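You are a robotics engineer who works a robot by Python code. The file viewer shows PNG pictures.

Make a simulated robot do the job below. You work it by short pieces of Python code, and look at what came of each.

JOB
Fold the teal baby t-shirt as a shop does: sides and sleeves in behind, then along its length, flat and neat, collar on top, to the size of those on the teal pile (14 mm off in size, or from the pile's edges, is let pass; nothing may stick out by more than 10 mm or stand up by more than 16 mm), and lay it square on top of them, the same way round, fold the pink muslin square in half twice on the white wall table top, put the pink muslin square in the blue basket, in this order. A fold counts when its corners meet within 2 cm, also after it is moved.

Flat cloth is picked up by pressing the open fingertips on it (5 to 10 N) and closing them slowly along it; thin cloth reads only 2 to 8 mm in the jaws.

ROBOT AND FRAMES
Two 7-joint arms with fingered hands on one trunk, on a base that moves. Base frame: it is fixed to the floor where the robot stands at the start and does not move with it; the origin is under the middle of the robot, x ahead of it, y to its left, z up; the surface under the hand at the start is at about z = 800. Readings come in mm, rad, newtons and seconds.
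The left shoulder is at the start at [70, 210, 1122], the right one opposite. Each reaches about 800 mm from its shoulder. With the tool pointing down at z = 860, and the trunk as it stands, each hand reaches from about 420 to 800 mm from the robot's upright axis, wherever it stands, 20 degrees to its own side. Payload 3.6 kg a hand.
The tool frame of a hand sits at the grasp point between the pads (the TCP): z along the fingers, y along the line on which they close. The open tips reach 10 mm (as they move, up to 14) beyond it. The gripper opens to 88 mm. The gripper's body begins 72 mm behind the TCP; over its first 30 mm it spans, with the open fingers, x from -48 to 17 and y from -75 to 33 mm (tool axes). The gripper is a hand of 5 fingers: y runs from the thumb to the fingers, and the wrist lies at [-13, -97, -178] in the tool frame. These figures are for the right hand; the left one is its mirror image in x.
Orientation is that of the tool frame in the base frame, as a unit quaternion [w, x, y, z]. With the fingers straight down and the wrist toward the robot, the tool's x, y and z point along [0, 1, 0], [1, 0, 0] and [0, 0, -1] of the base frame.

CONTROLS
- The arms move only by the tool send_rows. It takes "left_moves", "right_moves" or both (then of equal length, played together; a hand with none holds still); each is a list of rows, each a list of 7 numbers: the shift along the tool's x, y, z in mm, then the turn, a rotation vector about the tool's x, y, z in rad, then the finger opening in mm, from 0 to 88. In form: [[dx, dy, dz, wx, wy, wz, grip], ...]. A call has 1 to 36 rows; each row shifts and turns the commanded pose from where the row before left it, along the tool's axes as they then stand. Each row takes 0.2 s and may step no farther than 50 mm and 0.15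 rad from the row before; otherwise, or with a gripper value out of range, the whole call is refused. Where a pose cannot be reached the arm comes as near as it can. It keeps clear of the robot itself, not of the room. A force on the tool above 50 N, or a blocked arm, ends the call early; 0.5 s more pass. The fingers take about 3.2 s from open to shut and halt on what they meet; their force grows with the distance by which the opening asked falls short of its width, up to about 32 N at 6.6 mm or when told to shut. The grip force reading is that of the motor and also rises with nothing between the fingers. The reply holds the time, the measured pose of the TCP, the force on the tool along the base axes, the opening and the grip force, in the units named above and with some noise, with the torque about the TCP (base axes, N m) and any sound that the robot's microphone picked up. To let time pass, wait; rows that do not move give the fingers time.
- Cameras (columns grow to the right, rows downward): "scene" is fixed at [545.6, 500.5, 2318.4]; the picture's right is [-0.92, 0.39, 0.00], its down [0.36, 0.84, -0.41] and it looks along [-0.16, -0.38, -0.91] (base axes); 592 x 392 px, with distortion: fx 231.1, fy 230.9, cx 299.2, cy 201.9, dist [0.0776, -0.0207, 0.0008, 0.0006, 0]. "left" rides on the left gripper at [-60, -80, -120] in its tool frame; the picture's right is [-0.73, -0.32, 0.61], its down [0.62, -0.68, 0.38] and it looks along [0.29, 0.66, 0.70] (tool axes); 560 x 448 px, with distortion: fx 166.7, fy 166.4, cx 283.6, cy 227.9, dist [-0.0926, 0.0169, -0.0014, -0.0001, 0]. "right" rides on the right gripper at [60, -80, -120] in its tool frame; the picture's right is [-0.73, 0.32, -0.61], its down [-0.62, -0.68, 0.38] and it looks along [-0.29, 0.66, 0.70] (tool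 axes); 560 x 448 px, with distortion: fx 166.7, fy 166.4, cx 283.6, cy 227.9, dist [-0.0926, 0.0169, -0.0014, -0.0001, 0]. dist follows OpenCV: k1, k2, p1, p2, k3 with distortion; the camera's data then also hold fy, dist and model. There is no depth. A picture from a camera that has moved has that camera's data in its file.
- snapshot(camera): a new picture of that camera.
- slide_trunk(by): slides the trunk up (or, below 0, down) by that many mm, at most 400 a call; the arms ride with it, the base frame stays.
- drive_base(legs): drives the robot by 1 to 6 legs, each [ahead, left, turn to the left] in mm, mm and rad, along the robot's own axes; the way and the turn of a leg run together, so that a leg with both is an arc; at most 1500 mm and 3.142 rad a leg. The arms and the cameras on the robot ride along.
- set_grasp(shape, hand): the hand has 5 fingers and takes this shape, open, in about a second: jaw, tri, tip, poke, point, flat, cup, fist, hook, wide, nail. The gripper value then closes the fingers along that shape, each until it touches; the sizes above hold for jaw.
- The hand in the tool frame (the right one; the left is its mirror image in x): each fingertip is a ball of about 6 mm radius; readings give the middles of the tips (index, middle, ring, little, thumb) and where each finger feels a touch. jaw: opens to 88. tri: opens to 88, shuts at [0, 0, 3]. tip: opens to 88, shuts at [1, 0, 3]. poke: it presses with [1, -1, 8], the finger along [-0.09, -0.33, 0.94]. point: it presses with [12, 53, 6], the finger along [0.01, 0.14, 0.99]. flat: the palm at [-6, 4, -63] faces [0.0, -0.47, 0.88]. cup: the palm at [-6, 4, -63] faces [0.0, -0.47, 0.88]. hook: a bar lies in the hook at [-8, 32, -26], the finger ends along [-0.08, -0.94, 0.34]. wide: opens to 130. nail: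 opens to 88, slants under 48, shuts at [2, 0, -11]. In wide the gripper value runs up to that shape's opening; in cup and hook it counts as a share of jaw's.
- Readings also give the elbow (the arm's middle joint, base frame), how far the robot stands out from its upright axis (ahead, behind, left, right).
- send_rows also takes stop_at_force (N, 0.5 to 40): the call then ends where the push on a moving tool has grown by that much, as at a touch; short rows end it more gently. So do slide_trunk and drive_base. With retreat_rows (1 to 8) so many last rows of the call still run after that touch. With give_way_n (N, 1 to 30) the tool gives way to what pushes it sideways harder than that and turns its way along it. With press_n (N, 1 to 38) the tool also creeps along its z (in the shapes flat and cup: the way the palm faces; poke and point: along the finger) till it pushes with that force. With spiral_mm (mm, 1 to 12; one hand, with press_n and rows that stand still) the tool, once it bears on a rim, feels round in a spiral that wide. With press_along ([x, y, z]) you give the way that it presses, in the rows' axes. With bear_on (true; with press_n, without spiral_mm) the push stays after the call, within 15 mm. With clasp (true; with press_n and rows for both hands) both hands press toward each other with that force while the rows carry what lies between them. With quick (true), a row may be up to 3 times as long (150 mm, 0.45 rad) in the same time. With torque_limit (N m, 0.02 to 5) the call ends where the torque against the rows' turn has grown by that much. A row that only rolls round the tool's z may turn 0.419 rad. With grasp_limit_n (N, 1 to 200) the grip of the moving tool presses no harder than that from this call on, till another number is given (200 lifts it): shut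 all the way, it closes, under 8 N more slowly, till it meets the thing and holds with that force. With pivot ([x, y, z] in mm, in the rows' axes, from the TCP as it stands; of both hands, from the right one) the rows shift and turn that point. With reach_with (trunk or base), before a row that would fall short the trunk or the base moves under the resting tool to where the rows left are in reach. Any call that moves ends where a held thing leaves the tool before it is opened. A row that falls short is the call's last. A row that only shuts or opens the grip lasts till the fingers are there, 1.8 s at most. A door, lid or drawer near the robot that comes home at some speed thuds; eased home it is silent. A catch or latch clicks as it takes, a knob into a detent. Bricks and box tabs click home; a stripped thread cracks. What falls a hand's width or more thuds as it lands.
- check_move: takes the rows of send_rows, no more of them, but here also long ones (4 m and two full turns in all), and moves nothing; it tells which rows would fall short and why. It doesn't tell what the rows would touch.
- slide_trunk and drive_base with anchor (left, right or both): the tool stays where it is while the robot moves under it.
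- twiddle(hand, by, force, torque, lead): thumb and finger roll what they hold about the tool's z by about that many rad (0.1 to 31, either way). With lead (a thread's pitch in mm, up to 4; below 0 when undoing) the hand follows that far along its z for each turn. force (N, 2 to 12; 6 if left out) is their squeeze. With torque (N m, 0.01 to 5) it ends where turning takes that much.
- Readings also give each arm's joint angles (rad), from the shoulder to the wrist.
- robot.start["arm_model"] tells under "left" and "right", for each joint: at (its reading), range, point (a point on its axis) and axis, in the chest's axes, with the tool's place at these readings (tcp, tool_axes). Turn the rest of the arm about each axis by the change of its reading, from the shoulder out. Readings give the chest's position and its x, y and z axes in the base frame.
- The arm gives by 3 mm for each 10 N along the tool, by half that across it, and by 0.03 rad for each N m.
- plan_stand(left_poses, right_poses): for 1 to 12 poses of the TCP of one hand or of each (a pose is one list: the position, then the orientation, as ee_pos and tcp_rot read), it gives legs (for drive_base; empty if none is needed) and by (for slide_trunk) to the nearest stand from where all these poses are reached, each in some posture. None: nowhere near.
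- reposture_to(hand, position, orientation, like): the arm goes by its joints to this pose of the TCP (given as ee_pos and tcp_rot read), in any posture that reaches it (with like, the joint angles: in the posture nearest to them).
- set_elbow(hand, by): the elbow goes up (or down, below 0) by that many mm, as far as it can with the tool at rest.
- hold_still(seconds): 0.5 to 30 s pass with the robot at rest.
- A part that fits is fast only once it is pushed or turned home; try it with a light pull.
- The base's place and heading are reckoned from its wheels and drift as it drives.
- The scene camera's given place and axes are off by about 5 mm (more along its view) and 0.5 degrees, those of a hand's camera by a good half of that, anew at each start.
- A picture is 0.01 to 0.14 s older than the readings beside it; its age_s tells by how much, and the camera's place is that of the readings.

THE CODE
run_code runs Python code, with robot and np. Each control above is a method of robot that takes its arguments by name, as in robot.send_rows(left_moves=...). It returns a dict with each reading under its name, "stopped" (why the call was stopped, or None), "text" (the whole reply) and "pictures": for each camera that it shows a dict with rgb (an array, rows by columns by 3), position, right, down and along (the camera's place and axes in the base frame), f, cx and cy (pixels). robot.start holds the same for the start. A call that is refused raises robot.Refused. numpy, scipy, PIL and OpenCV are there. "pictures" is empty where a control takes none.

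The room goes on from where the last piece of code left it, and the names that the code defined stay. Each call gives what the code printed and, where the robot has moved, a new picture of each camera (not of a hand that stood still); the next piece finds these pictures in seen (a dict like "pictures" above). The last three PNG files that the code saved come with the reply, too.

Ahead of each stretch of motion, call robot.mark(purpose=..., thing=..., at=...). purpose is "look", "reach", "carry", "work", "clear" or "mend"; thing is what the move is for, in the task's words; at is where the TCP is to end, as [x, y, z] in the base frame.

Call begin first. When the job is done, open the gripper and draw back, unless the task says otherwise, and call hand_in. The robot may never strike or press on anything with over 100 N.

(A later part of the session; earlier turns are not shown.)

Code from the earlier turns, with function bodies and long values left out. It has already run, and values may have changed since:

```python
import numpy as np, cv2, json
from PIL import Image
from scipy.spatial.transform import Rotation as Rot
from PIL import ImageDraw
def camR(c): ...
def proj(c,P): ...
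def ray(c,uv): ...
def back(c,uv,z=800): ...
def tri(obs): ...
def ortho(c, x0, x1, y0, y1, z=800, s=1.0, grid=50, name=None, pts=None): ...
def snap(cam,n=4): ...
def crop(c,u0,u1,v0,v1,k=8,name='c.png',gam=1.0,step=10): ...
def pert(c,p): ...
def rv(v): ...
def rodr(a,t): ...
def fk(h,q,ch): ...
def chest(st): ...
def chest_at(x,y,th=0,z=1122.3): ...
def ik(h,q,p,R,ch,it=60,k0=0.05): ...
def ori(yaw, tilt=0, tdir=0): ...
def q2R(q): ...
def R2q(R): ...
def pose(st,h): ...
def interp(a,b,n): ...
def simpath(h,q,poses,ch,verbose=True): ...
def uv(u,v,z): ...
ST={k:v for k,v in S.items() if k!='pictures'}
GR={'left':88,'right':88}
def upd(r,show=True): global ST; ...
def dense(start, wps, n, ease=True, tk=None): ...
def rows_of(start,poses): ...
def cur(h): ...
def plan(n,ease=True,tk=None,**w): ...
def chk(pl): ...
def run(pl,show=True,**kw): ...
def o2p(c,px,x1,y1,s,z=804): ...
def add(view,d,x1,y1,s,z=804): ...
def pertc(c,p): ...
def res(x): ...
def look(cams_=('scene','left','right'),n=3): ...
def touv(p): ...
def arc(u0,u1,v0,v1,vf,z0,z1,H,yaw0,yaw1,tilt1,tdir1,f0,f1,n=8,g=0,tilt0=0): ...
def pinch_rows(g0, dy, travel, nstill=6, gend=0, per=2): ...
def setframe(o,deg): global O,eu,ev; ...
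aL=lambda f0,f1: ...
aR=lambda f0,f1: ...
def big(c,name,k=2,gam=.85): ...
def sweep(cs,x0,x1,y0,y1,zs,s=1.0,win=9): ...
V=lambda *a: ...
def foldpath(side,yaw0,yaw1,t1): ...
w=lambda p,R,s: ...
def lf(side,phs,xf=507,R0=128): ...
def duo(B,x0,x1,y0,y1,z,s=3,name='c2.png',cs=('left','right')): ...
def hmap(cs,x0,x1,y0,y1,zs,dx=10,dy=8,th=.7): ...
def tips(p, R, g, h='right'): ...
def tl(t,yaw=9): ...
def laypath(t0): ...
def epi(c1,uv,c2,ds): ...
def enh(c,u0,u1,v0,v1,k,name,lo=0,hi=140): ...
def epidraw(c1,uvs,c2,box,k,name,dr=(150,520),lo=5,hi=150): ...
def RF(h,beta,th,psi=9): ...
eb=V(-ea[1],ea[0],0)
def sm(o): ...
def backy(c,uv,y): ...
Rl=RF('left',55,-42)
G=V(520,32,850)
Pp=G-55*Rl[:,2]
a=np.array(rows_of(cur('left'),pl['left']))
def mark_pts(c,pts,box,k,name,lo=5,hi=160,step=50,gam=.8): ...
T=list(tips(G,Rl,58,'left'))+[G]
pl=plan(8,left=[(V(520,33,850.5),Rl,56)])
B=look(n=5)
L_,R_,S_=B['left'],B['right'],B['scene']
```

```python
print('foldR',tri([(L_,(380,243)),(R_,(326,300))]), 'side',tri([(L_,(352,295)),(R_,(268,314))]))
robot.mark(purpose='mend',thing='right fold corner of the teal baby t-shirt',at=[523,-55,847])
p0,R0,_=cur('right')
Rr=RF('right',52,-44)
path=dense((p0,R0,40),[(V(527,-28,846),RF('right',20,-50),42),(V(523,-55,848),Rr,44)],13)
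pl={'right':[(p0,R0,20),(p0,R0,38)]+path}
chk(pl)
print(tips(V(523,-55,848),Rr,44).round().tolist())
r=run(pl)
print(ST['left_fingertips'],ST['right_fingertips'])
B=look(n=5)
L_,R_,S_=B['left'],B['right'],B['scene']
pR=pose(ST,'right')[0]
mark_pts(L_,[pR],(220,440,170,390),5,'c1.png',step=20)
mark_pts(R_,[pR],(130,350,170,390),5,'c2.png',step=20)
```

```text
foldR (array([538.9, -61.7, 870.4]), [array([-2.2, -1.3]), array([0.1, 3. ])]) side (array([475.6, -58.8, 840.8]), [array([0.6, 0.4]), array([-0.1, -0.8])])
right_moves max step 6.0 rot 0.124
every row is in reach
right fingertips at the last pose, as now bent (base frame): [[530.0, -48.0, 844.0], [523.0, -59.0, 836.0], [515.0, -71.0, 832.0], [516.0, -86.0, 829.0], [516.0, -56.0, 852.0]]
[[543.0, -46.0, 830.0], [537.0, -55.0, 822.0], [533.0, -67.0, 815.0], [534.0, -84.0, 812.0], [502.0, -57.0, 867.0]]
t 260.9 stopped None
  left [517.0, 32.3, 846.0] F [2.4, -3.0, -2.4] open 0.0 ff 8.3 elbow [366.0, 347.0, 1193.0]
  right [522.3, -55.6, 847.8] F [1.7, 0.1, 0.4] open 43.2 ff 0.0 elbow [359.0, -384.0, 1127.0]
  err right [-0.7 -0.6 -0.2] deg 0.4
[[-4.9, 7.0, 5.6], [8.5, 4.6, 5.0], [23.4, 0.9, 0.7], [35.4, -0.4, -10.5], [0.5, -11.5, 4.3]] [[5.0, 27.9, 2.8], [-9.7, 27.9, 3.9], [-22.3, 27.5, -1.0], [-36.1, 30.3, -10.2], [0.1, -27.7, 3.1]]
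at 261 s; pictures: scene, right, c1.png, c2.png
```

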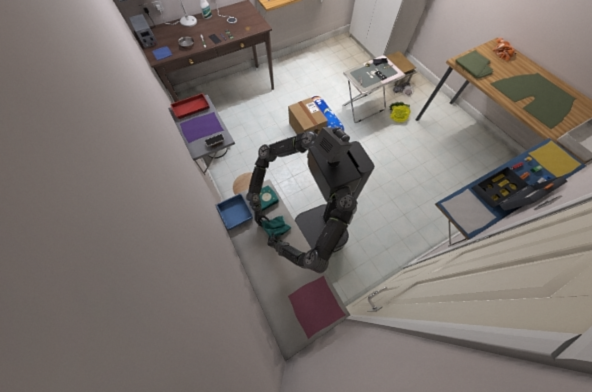

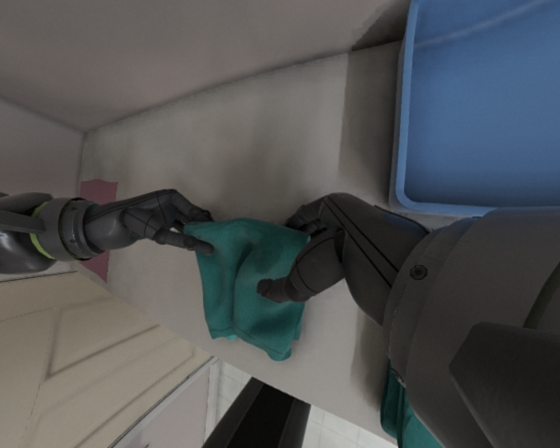

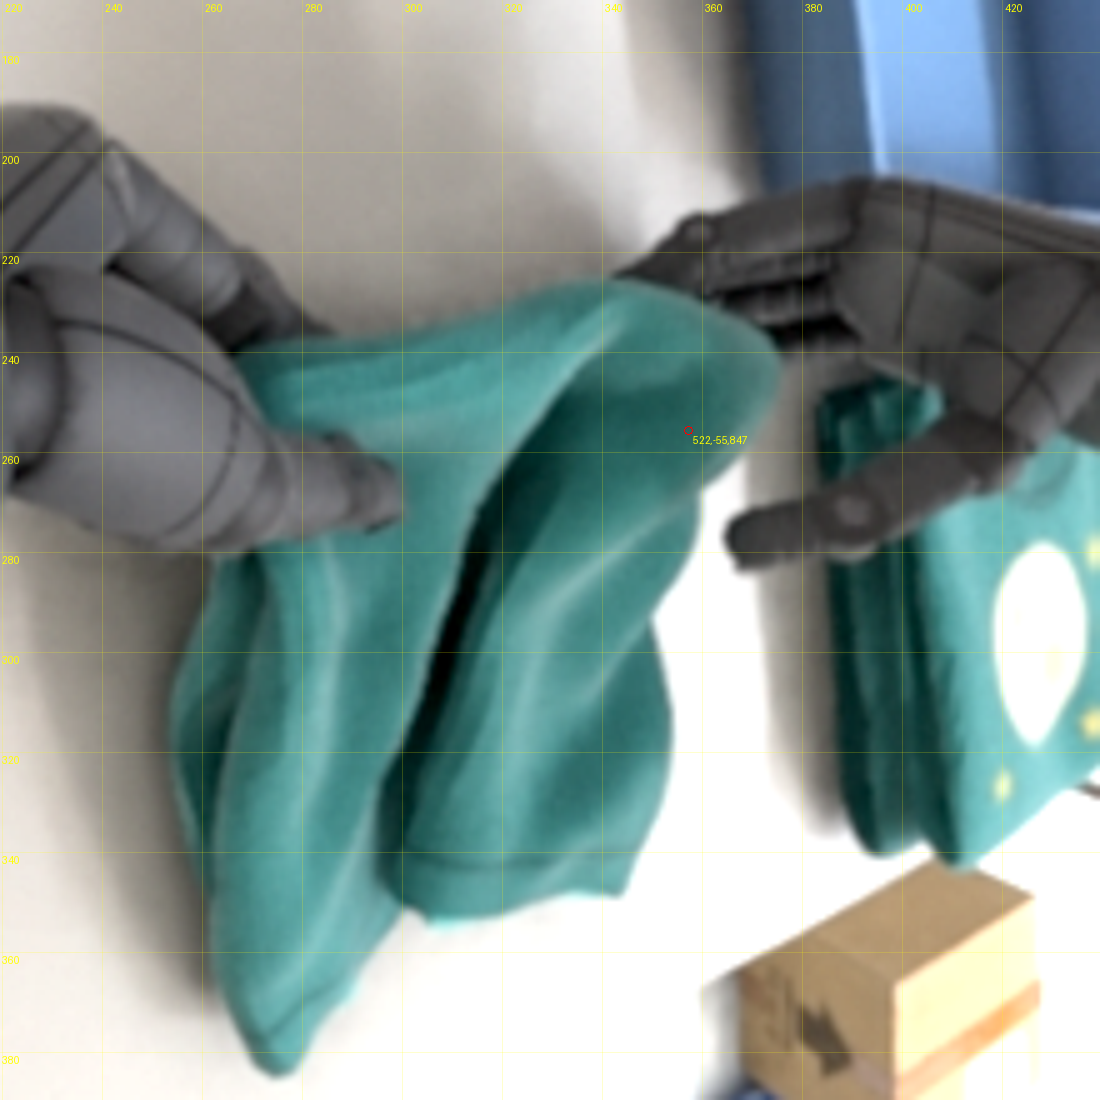

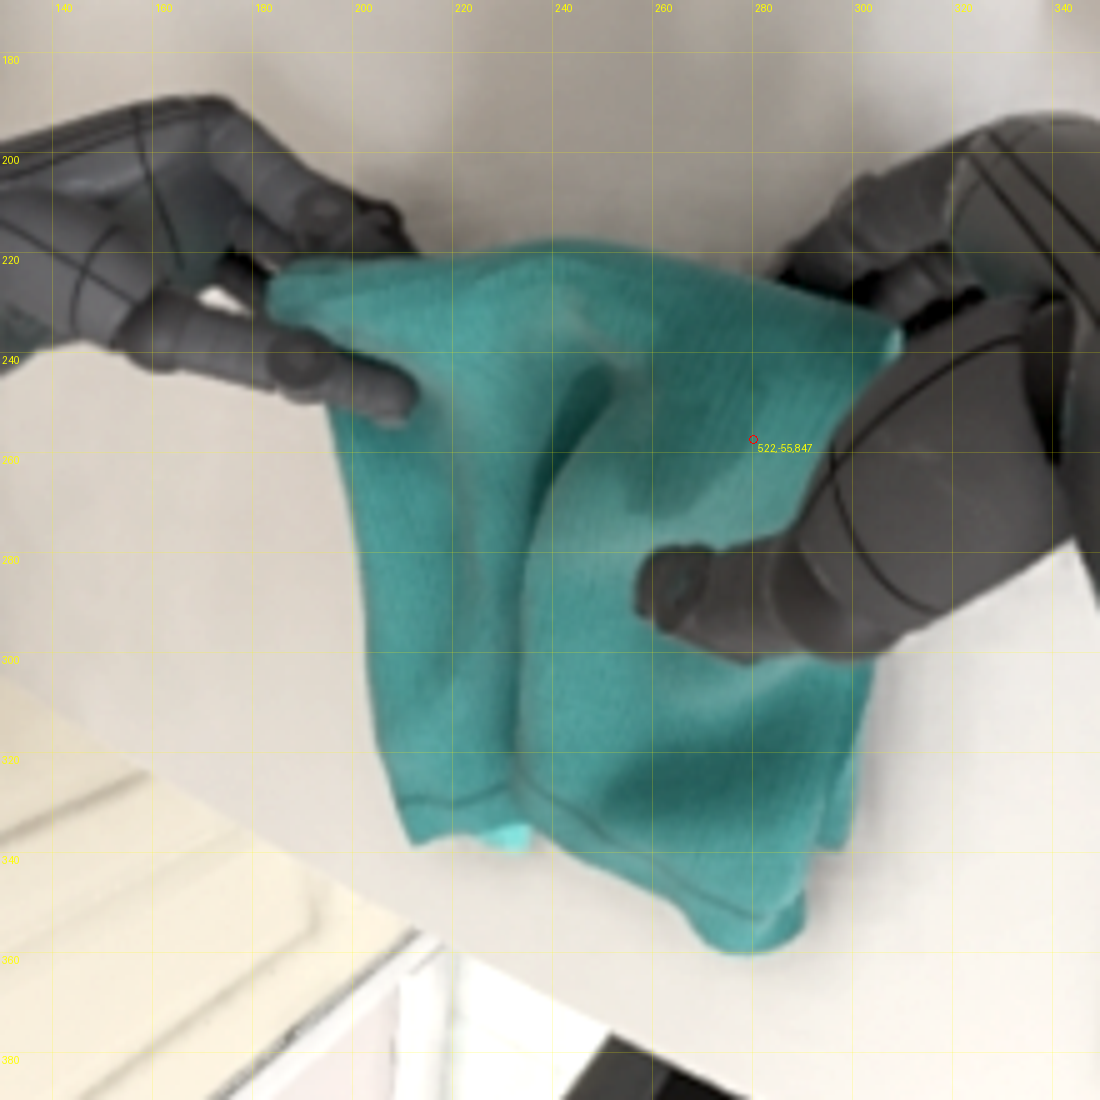

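```python
print('corner',tri([(L_,(374,240)),(R_,(309,237))]))
print('apex',tri([(L_,(340,226)),(R_,(243,218))]))
print('hemR',tri([(L_,(344,349)),(R_,(289,357))]),'hemL',tri([(L_,(275,385)),(R_,(212,338))]))
for uv_ in [(369,258),(360,268),(358,280),(350,293)]:
    print(uv_); epi(L_,uv_,[R_],range(190,241,10))
Z=hmap([L_,R_],380,560,-90,60,np.arange(800,885,2.),dx=10,dy=8,th=.55)
```

```text
corner (array([544.7, -78.3, 852.1]), [array([-0.2, -2.3]), array([-0.4,  3.2])])
apex (array([550.1, -16. , 861.4]), [array([0. , 0.5]), array([ 0. , -0.6])])
hemR (array([394.7, -81.1, 807.1]), [array([-1.3, -3.1]), array([-1.1,  3.6])]) hemL (array([377.8,  23.3, 819.7]), [array([-0. , -0.1]), array([-0.,  0.])])
(369, 258)
    [521. -50. 868.] [array([263.9, 260.1])]
    [521. -58. 862.] [array([275.4, 262.1])]
    [520. -66. 856.] [array([286.5, 264. ])]
    [520. -73. 850.] [array([297.1, 265.8])]
    [520. -81. 843.] [array([307.2, 267.5])]
    [520. -89. 837.] [array([316.9, 269.1])]
(360, 268)
    [510. -44. 862.] [array([258.8, 269.1])]
    [509. -52. 856.] [array([269.4, 271.2])]
    [508. -59. 849.] [array([279.6, 273.3])]
    [508. -67. 843.] [array([289.4, 275.2])]
    [507. -74. 836.] [array([298.7, 277. ])]
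    [506. -82. 829.] [array([307.6, 278.7])]
(358, 280)
    [498. -42. 862.] [array([254. , 281.4])]
    [496. -50. 855.] [array([264.4, 283.9])]
    [495. -57. 849.] [array([274.3, 286.2])]
    [493. -64. 842.] [array([283.7, 288.4])]
    [492. -72. 836.] [array([292.8, 290.5])]
    [491. -79. 829.] [array([301.4, 292.4])]
(350, 293)
    [484. -36. 858.] [array([247. , 291.6])]
    [482. -43. 852.] [array([256.6, 294.2])]
    [480. -50. 845.] [array([265.8, 296.7])]
    [478. -57. 838.] [array([274.6, 299.1])]
    [476. -64. 831.] [array([283. , 301.3])]
    [473. -71. 825.] [array([291. , 303.3])]
      60   52   44   36   28   20   12    4   -4  -12  -20  -28  -36  -44  -52  -60  -68  -76  -84
560   54   52   26   46   42   40   62   64   16   48    8    6   84   22   56   56   50    .    .
550   54    .    .   44   44   42   58   56   56   46   16   84   76    8    .   56   50    .    .
540   54    .    .   44   80   84   54   58   56   54   42   84    .    .    .   52    .    .    .
530    .    .   62    .    .    .   54    .    .    .    .   60   74   62    .    .   66   46    .
520    .    .    .   64   58   16    0    .    .    .   44    .    .   60   60   68    .    .    .
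510    .    .    .    .   56    .    .   40   40   40   24   24    .   42   62   70    .    .    .
500    .    .    .    .   22    .    .   38   38   38   46   46   46   46   42   64    .   60   72
490    .    .   46   58    .    .    .   38   38   38   44   44   44   46    .    .    .   50   18
480    .    .    .    .   36   36   36   36   36    6   40    .   68   68    .    .   30    .   18
470   80    .    .    .    .   20    .   34   34    6    6   68   68   68    .   24    .    .   14
460    0    .    .   80    .   18   18    .    .    .   40   68    .   28   24   24   24   16   16
450   24   28   28   44   52   52   40   40    .   52   54   26   26   24   24   22   20   18   18
440   22    .    0   42   50   50   50   24   24   24   30   22   24   26   32   22   18   84   18
430    0    .   24    2    .   10   10   22   22    .   30   28   28   26   30   68   68   68   18
420   14    .   22    .    .    8    .   20   20    .   30   30   30   30   26   60   60   60   60
410   12    .   20   20    .    6   78    .    .    .   28   30   30   28   24   56   54   52   50
400   12   18   18   20   20   22   54    .    .    .   28   28   28   26   24   24   54   50   46
390   10   18   20   20   20   46   16   10   10    .   42   40   20   20   22   24   22   46   46
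at 261 s; pictures: none, as the robot has not moved
```

```python
robot.mark(purpose='mend',thing='right fold corner of the teal baby t-shirt',at=[523,-55,844])
pl={'right':[(V(523,-55,846),Rr,32),(V(523,-55,844),Rr,20),(V(523,-55,844),Rr,0),(V(523,-55,844),Rr,0),(V(523,-55,844),Rr,0)]}
r=run(pl,grasp_limit_n=8)
print(ST['right_fingertips'])
if ST['right_finger_force']>5:
    Cc=V(522,-11,848)
    pl=plan(6,left=[(Cc+50*eb,Rl,0)],right=[(Cc-50*eb,Rr,0)])
    for h in pl: pl[h]+=[pl[h][-1]]*2
    r=run(pl)
    print(ST['left_mean force'],ST['right_mean force'],ST['left_fingertips'],ST['right_fingertips'])
B=look(n=5)
L_,R_,S_=B['left'],B['right'],B['scene']
mark_pts(L_,[],(220,440,170,400),5,'c1.png',step=20)
mark_pts(R_,[],(130,350,170,400),5,'c2.png',step=20)
```

```text
t 263.7 stopped None
  left [517.0, 32.3, 846.0] F [2.2, -3.0, -2.5] open 0.0 ff 7.9 elbow [366.0, 347.0, 1193.0]
  right [522.5, -54.2, 844.4] F [2.2, -0.5, 0.7] open 0.0 ff 8.1 elbow [358.0, -381.0, 1123.0]
  err right [-0.5  0.8  0.4] deg 0.5
[[4.5, 3.3, 3.7], [-11.2, 2.2, 4.5], [-24.0, -1.4, 1.0], [-35.8, 0.4, -10.0], [-1.1, -14.2, 3.8]]
t 265.5 stopped None
  left [514.2, 37.7, 848.2] F [2.3, -5.4, -2.9] open 0.0 ff 8.0 elbow [363.0, 352.0, 1196.0]
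  right [529.5, -60.0, 847.9] F [1.8, 1.8, 0.0] open 0.0 ff 7.9 elbow [360.0, -382.0, 1126.0]
  err left [ 0.  -0.7  0.2] deg 0.4
  err right [-0.3  0.4 -0.1] deg 0.4
[2.25, -5.5, -2.93] [1.49, 1.82, 0.08] [[-4.9, 7.0, 5.6], [8.5, 4.6, 5.0], [23.4, 0.9, 0.7], [35.4, -0.4, -10.5], [0.5, -11.5, 4.3]] [[4.5, 3.3, 3.7], [-11.2, 2.2, 4.5], [-24.0, -1.4, 1.0], [-35.8, 0.4, -10.0], [-1.1, -14.2, 3.8]]
at 267 s; pictures: scene, right, left, c1.png, c2.png
```

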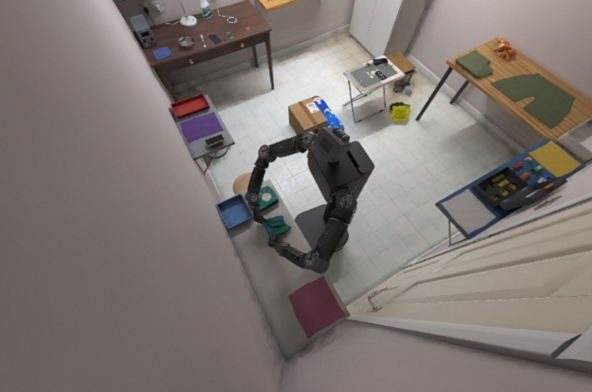

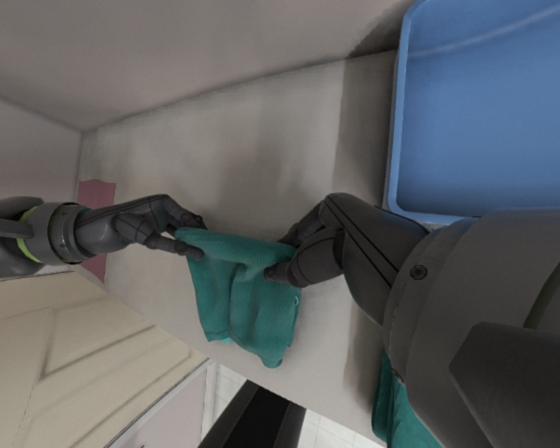

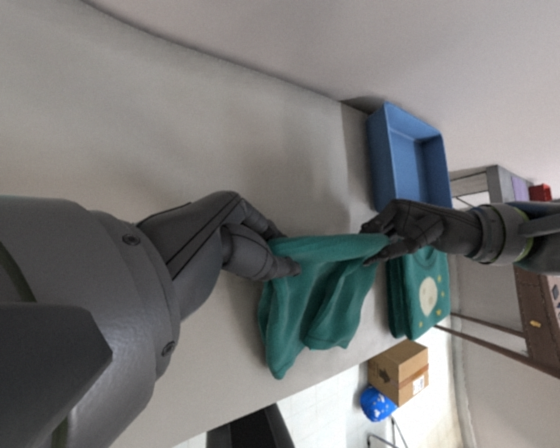

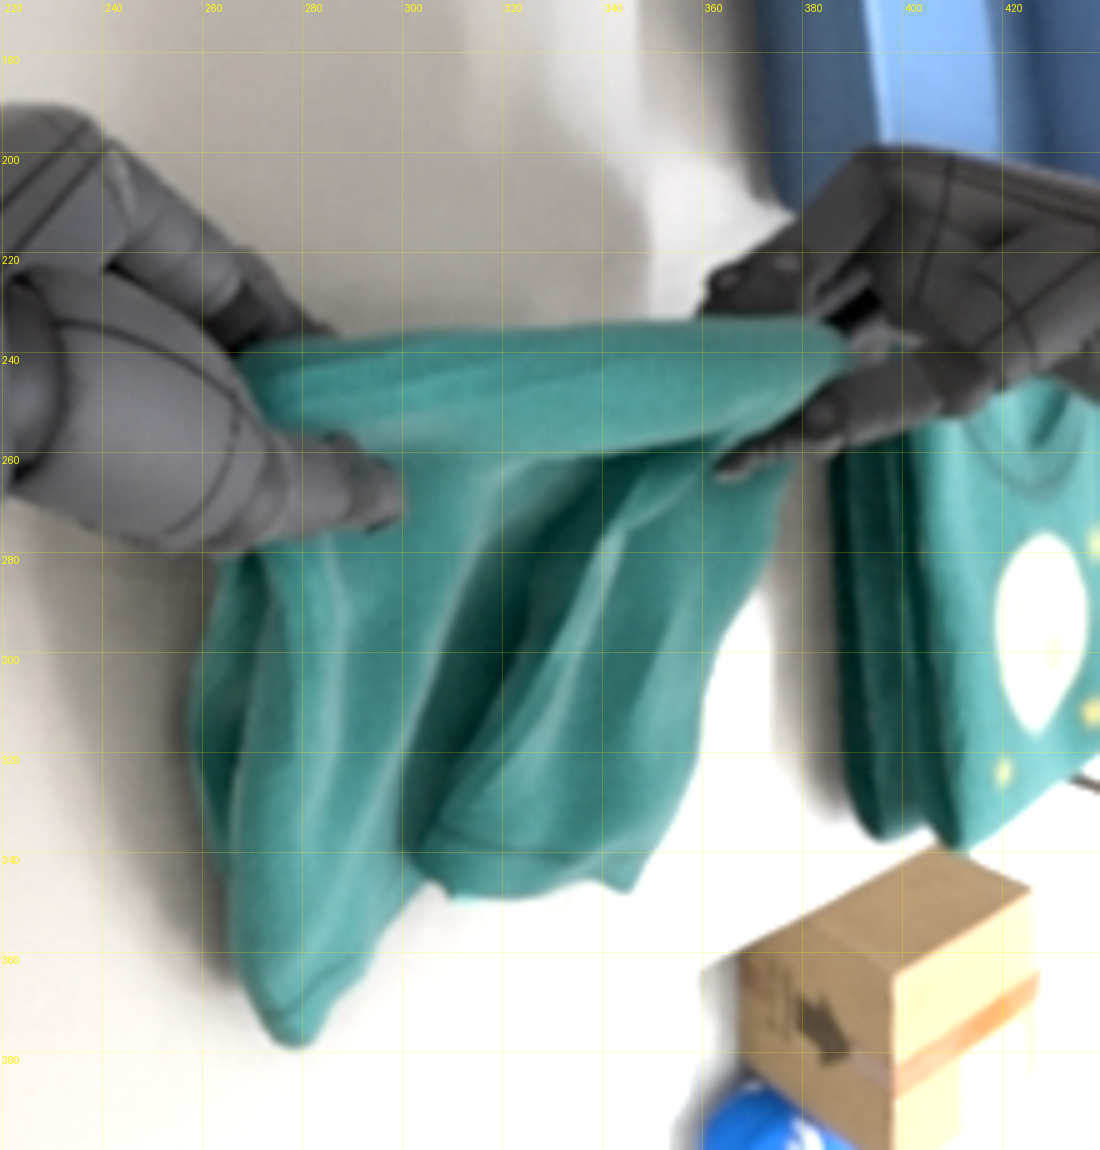

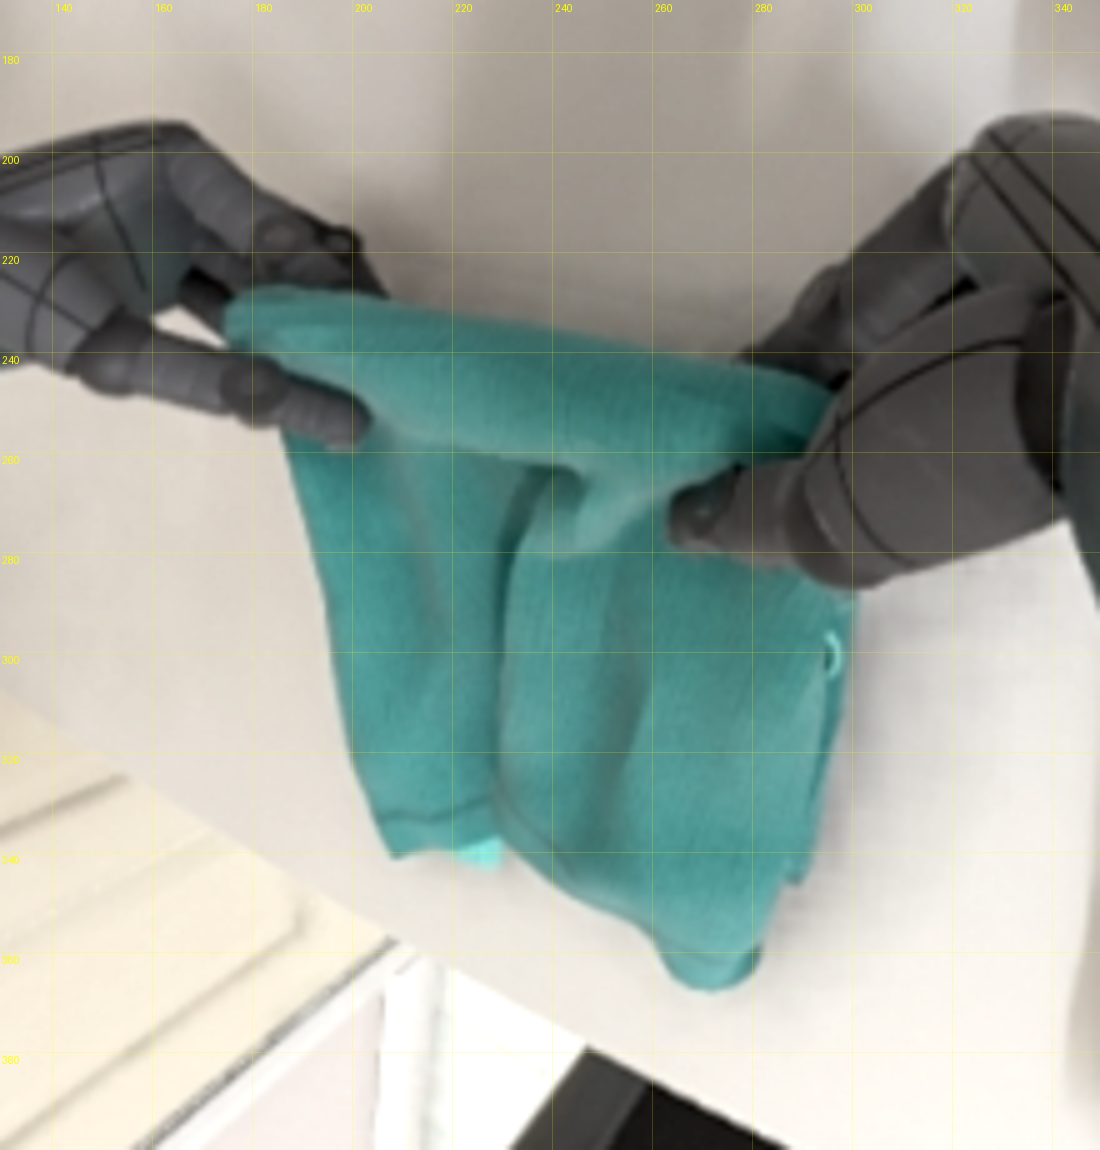

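```python
def two(C,th,be=45,d=49.5,psi=9,g=0,dz=0):
    a=np.radians(psi); e=V(-np.sin(a),np.cos(a),0)
    return {'left':(np.array(C,float)+d*e+V(0,0,dz),RF('left',be,th,psi),g),'right':(np.array(C,float)-d*e-V(0,0,dz),RF('right',be,th,psi),g)}
def plan2(n,W,ease=True):
    ps=[0.5*(cur('left')[0]+cur('right')[0])]+[0.5*(w['left'][0]+w['right'][0]) for w in W]
    Rs=[cur('left')[1]]+[w['left'][1] for w in W]
    d=[np.linalg.norm(ps[i+1]-ps[i])+150*Rot.from_matrix(Rs[i].T@Rs[i+1]).magnitude()+1e-3 for i in range(len(W))]
    tk=np.r_[0,np.cumsum(d)]
    return {h:dense(cur(h),[w[h] for w in W],n,ease,tk) for h in ['left','right']}
robot.mark(purpose='carry',thing='folded teal baby t-shirt',at=[495,-15,995])
pl=plan2(18,[two((510,-13,888),-38,52),two((493,-15,935),-26,48),two((492,-15,975),-14,44),two((495,-15,998),-8,42)])
chk(pl)
r=run(pl)
print(ST['left_joint angles'],ST['right_joint angles'],ST['left_fingertips'],ST['right_fingertips'])
B=look(n=5)
L_,R_,S_=B['left'],B['right'],B['scene']
mark_pts(L_,[],(210,430,190,420),5,'c1.png',step=20)
mark_pts(R_,[],(130,350,190,420),5,'c2.png',step=20)
enh(S_,235,305,190,255,14,'c3.png',5,170)
```

```text
left_moves max step 14.2 rot 0.069
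right_moves max step 14.2 rot 0.069
every row is in reach
left fingertips at the last pose, as now bent (base frame): [[495.0, 29.0, 997.0], [490.0, 39.0, 988.0], [483.0, 51.0, 982.0], [480.0, 68.0, 982.0], [476.0, 31.0, 997.0]]
right fingertips at the last pose, as now bent (base frame): [[506.0, -59.0, 998.0], [505.0, -70.0, 987.0], [503.0, -82.0, 982.0], [506.0, -98.0, 982.0], [489.0, -65.0, 997.0]]
t 272.3 stopped None
  left [487.2, 34.7, 998.8] F [1.5, -4.7, -2.7] open 0.0 ff 7.8 elbow [258.0, 412.0, 1138.0]
  right [503.4, -64.4, 998.6] F [0.5, 3.1, 0.4] open 0.0 ff 7.9 elbow [329.0, -467.0, 1194.0]
  err left [-0.1  0.8  0.8] deg 0.1
  err right [ 0.7 -0.5  0.6] deg 0.5
[0.668, 0.977, -1.141, 2.302, 0.478, -0.927, 1.822] [1.154, 0.887, -1.599, 2.1, 0.789, -0.621, 1.618] [[-4.9, 7.0, 5.6], [8.5, 4.6, 5.0], [23.4, 0.9, 0.7], [35.4, -0.4, -10.5], [-2.1, -9.8, 4.5]] [[4.2, 3.7, 4.4], [-11.2, 2.2, 4.5], [-24.0, -1.4, 1.0], [-35.8, 0.4, -10.0], [0.3, -12.9, 4.3]]
at 273 s; pictures: scene, right, left, c1.png, c2.png, c3.png
```

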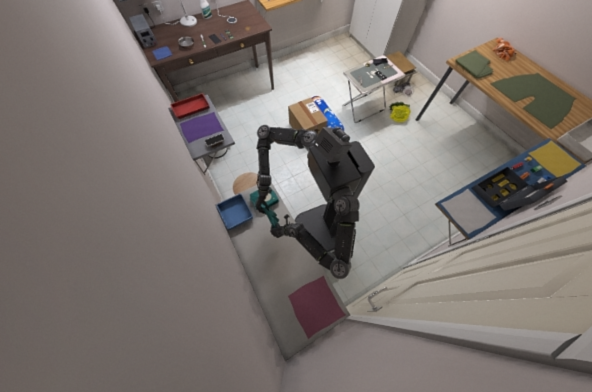

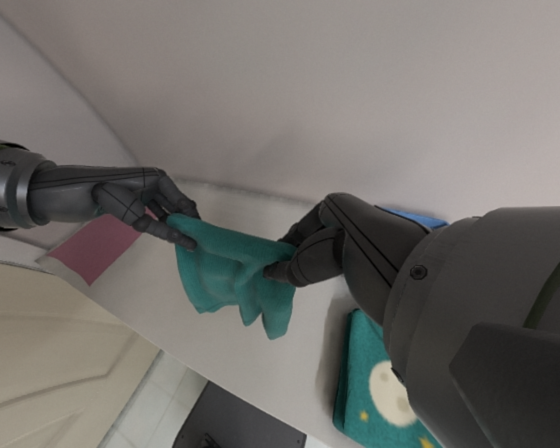

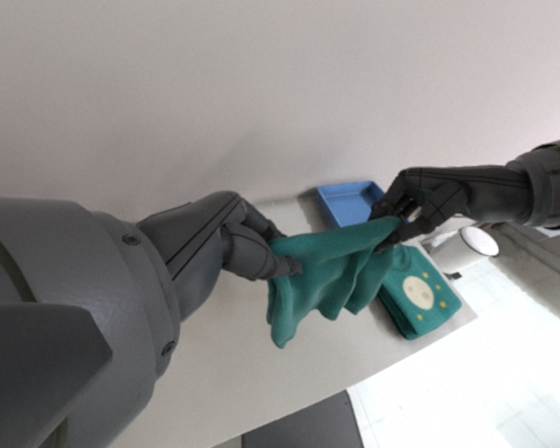

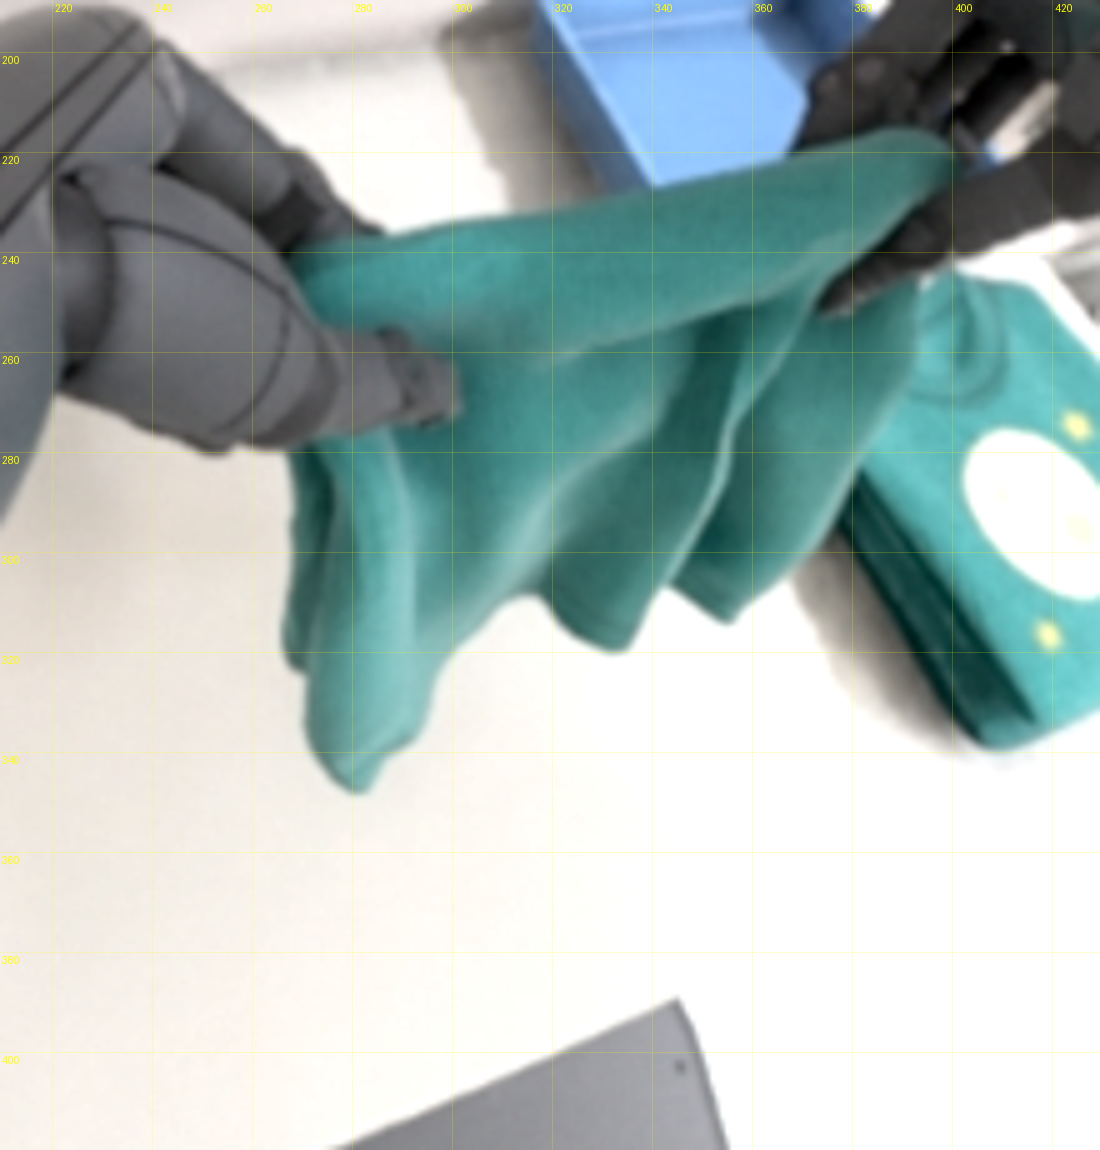

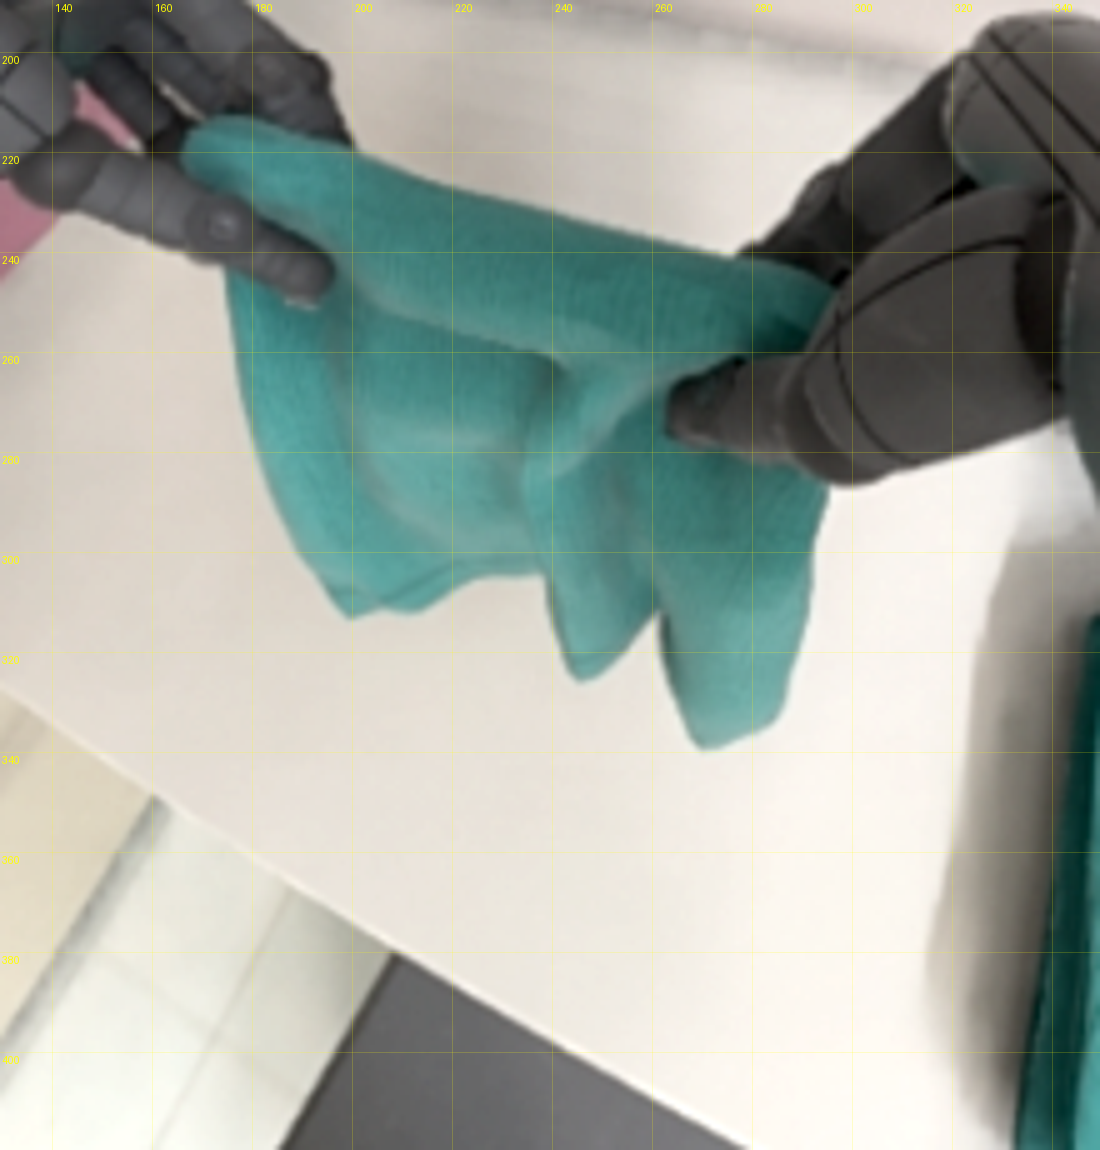

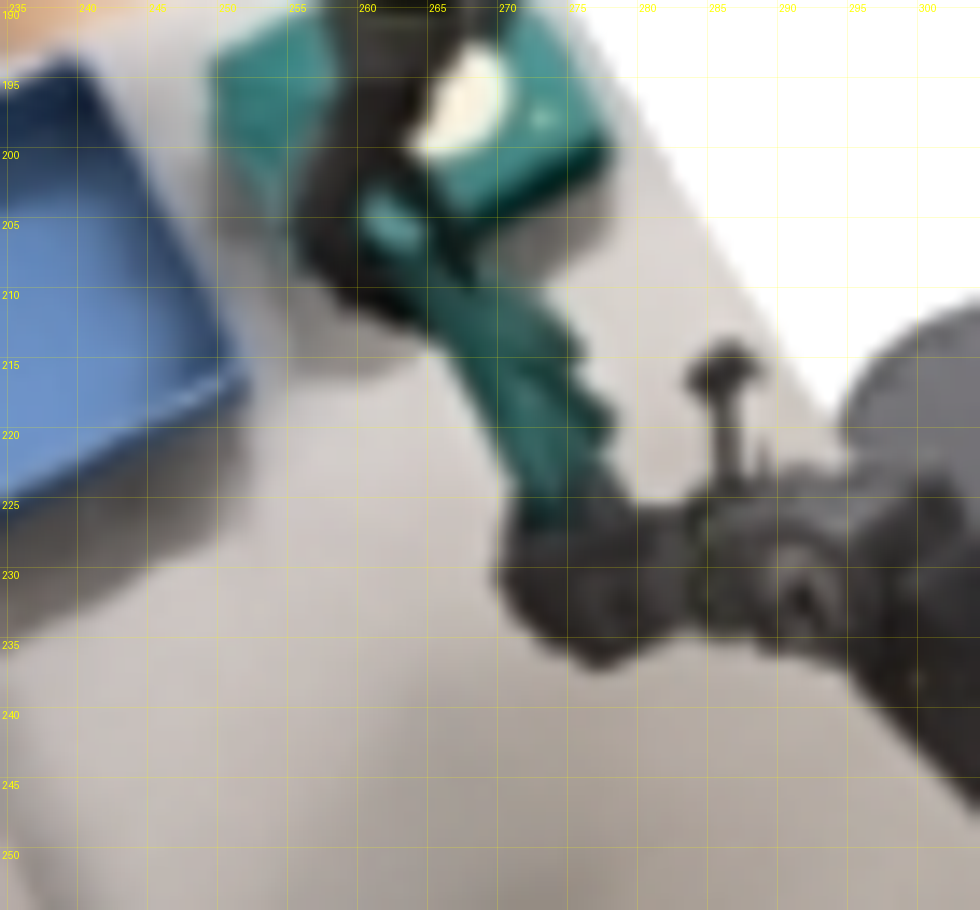

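```python
Bk=B
for nm,a,b in [('hemL',(281,348),(200,313)),('l2',(293,337),(212,312)),('val1',(315,308),(232,304)),('ridge',(333,320),(246,326)),('val2',(343,306),(262,311)),('hemR',(355,314),(270,339)),('hemR2',(368,305),(285,333)),('foldR',(401,221),(310,250)),('kink',(356,272),(237,284))]:
    print(nm,tri([(L_,a),(R_,b)]))
print('shoulderL'); epi(L_,(268,323),[R_],range(240,320,15))
```

```text
hemL (array([416. ,  42.2, 876.8]), [array([-0. , -0.1]), array([-0.1,  0.1])])
l2 (array([426.4,  24.6, 879.6]), [array([-0.1, -0.3]), array([-0.1,  0.3])])
val1 (array([452.2,  -7.4, 906.1]), [array([0.5, 1.2]), array([ 0.5, -1.2])])
ridge (array([436.4, -34.2, 886.6]), [array([0.1, 0.2]), array([ 0.1, -0.2])])
val2 (array([456.3, -48.4, 900.7]), [array([-1.6, -4.2]), array([-1.8,  4.4])])
hemR (array([438.1, -70.9, 884. ]), [array([0.2, 0.3]), array([ 0.1, -0.4])])
hemR2 (array([449. , -87.2, 898.5]), [array([-1.3, -2.6]), array([-1. ,  3.1])])
foldR (array([ 507.3,  -90.4, 1018.9]), [array([-0.9, -3.3]), array([-1.2,  4.4])])
kink (array([467.7, -35.4, 984.7]), [array([0.3, 0.7]), array([ 0.3, -0.8])])
shoulderL
    [446.  56. 898.] [array([199.6, 287.5])]
    [448.  56. 883.] [array([205. , 289.5])]
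    [450.  55. 868.] [array([209.9, 291.3])]
    [451.  55. 854.] [array([214.4, 293. ])]
    [453.  55. 839.] [array([218.5, 294.5])]
    [455.  54. 824.] [array([222.3, 295.9])]
at 273 s; pictures: none, as the robot has not moved
```

```python
def sim2(W,ch,q=None,verbose=False):
    out={}
    for h in ['left','right']:
        out[h]=simpath(h,np.array(ST[h+'_joint angles']) if q is None else q[h],[w[h][:2] for w in W],ch,verbose)
    return out
for cz in [1283,1200,1140]:
    for xe in [500,470]:
        W=[two((590,0,985),35,42),two((570,-3,945),38,42),two((535,-8,900),42,42),two((xe,-14,850),45,42),two((xe,-14,820),48,42),two((xe-45,-21,820),48,42)]
        o=sim2(W,chest_at(60,-40,0,cz))
        print(cz,xe,'L',sm(o['left']),'| R',sm(o['right']),o['left'][3][3][3].round(),o['right'][3][3][3].round())
```

```text
1283 500 L 0/0.53 0/0.62 0/0.51 0/0.31 0/0.28 0/0.29 | R 0/0.73 0/0.80 0/0.82 0/0.68 0/0.59 0/0.63 [ 51. 143. 988.] [ 127. -322.  983.]
1283 470 L 0/0.53 0/0.62 0/0.51 0/0.30 0/0.28 0/0.29 | R 0/0.73 0/0.80 0/0.82 0/0.69 0/0.60 0/0.63 [ 25. 140. 997.] [  99. -324.  986.]
1200 500 L 0/0.33 0/0.37 0/0.43 0/0.52 0/0.29 0/0.36 | R 0/0.54 0/0.56 0/0.59 0/0.68 0/0.73 0/0.71 [ 87. 307. 928.] [ 132. -372.  917.]
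1200 470 L 0/0.33 0/0.37 0/0.43 0/0.49 0/0.31 0/0.37 | R 0/0.54 0/0.56 0/0.59 0/0.60 0/0.73 0/0.65 [ 71. 321. 939.] [ 103. -372.  919.]
1140 500 L 0/0.22 0/0.23 0/0.25 0/0.34 0/0.47 0/0.39 | R 0/0.44 0/0.43 0/0.42 0/0.47 0/0.60 0/0.48 [119. 350. 890.] [ 161. -414.  881.]
1140 470 L 0/0.22 0/0.23 0/0.25 0/0.28 0/0.41 0/0.34 | R 0/0.44 0/0.43 0/0.42 0/0.40 0/0.52 0/0.42 [ 98. 358. 898.] [ 133. -417.  881.]
at 273 s; pictures: none, as the robot has not moved
```

```python
robot.mark(purpose='mend',thing='folded teal baby t-shirt',at=[590,0,975])
pl=plan2(12,[two((590,0,975),36,42)])
chk(pl)
r=run(pl)
print(ST['left_joint angles'],ST['right_joint angles'],ST['left_fingertips'],ST['right_fingertips'])
B=look(n=5)
L_,R_,S_=B['left'],B['right'],B['scene']
mark_pts(L_,[],(210,450,190,440),4,'c1.png',step=20)
mark_pts(R_,[],(110,350,190,440),4,'c2.png',step=20)
enh(S_,225,295,190,255,14,'c3.png',5,170)
```

```text
left_moves max step 14.2 rot 0.110
right_moves max step 14.1 rot 0.110
every row is in reach
left fingertips at the last pose, as now bent (base frame): [[589.0, 43.0, 979.0], [591.0, 54.0, 970.0], [590.0, 67.0, 962.0], [587.0, 83.0, 961.0], [576.0, 44.0, 967.0]]
right fingertips at the last pose, as now bent (base frame): [[601.0, -43.0, 977.0], [607.0, -53.0, 967.0], [610.0, -65.0, 961.0], [613.0, -81.0, 962.0], [589.0, -48.0, 965.0]]
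t 275.6 stopped None
  left [581.9, 48.4, 974.8] F [1.6, -3.8, -1.2] open 0.0 ff 8.3 elbow [213.0, 365.0, 1058.0]
  right [598.3, -49.0, 974.2] F [0.8, 1.3, 0.6] open 0.0 ff 8.1 elbow [265.0, -409.0, 1057.0]
  err left [-0.4 -0.5 -0.2] deg 0.5
  err right [ 0.6 -0.1 -0.8] deg 0.2
[0.286, 0.75, -0.89, 1.937, -0.723, -0.468, 2.026] [0.473, 0.627, -0.979, 1.74, -0.361, -0.159, 1.684] [[-4.9, 7.0, 5.6], [8.5, 4.6, 5.0], [23.0, 0.0, 0.5], [35.4, -0.4, -10.5], [-2.1, -9.8, 4.5]] [[4.8, 4.4, 4.2], [-11.0, 3.3, 5.6], [-24.0, -1.4, 1.0], [-35.8, 0.4, -10.0], [0.9, -12.1, 4.7]]
at 276 s; pictures: scene, right, left, c1.png, c2.png, c3.png
```

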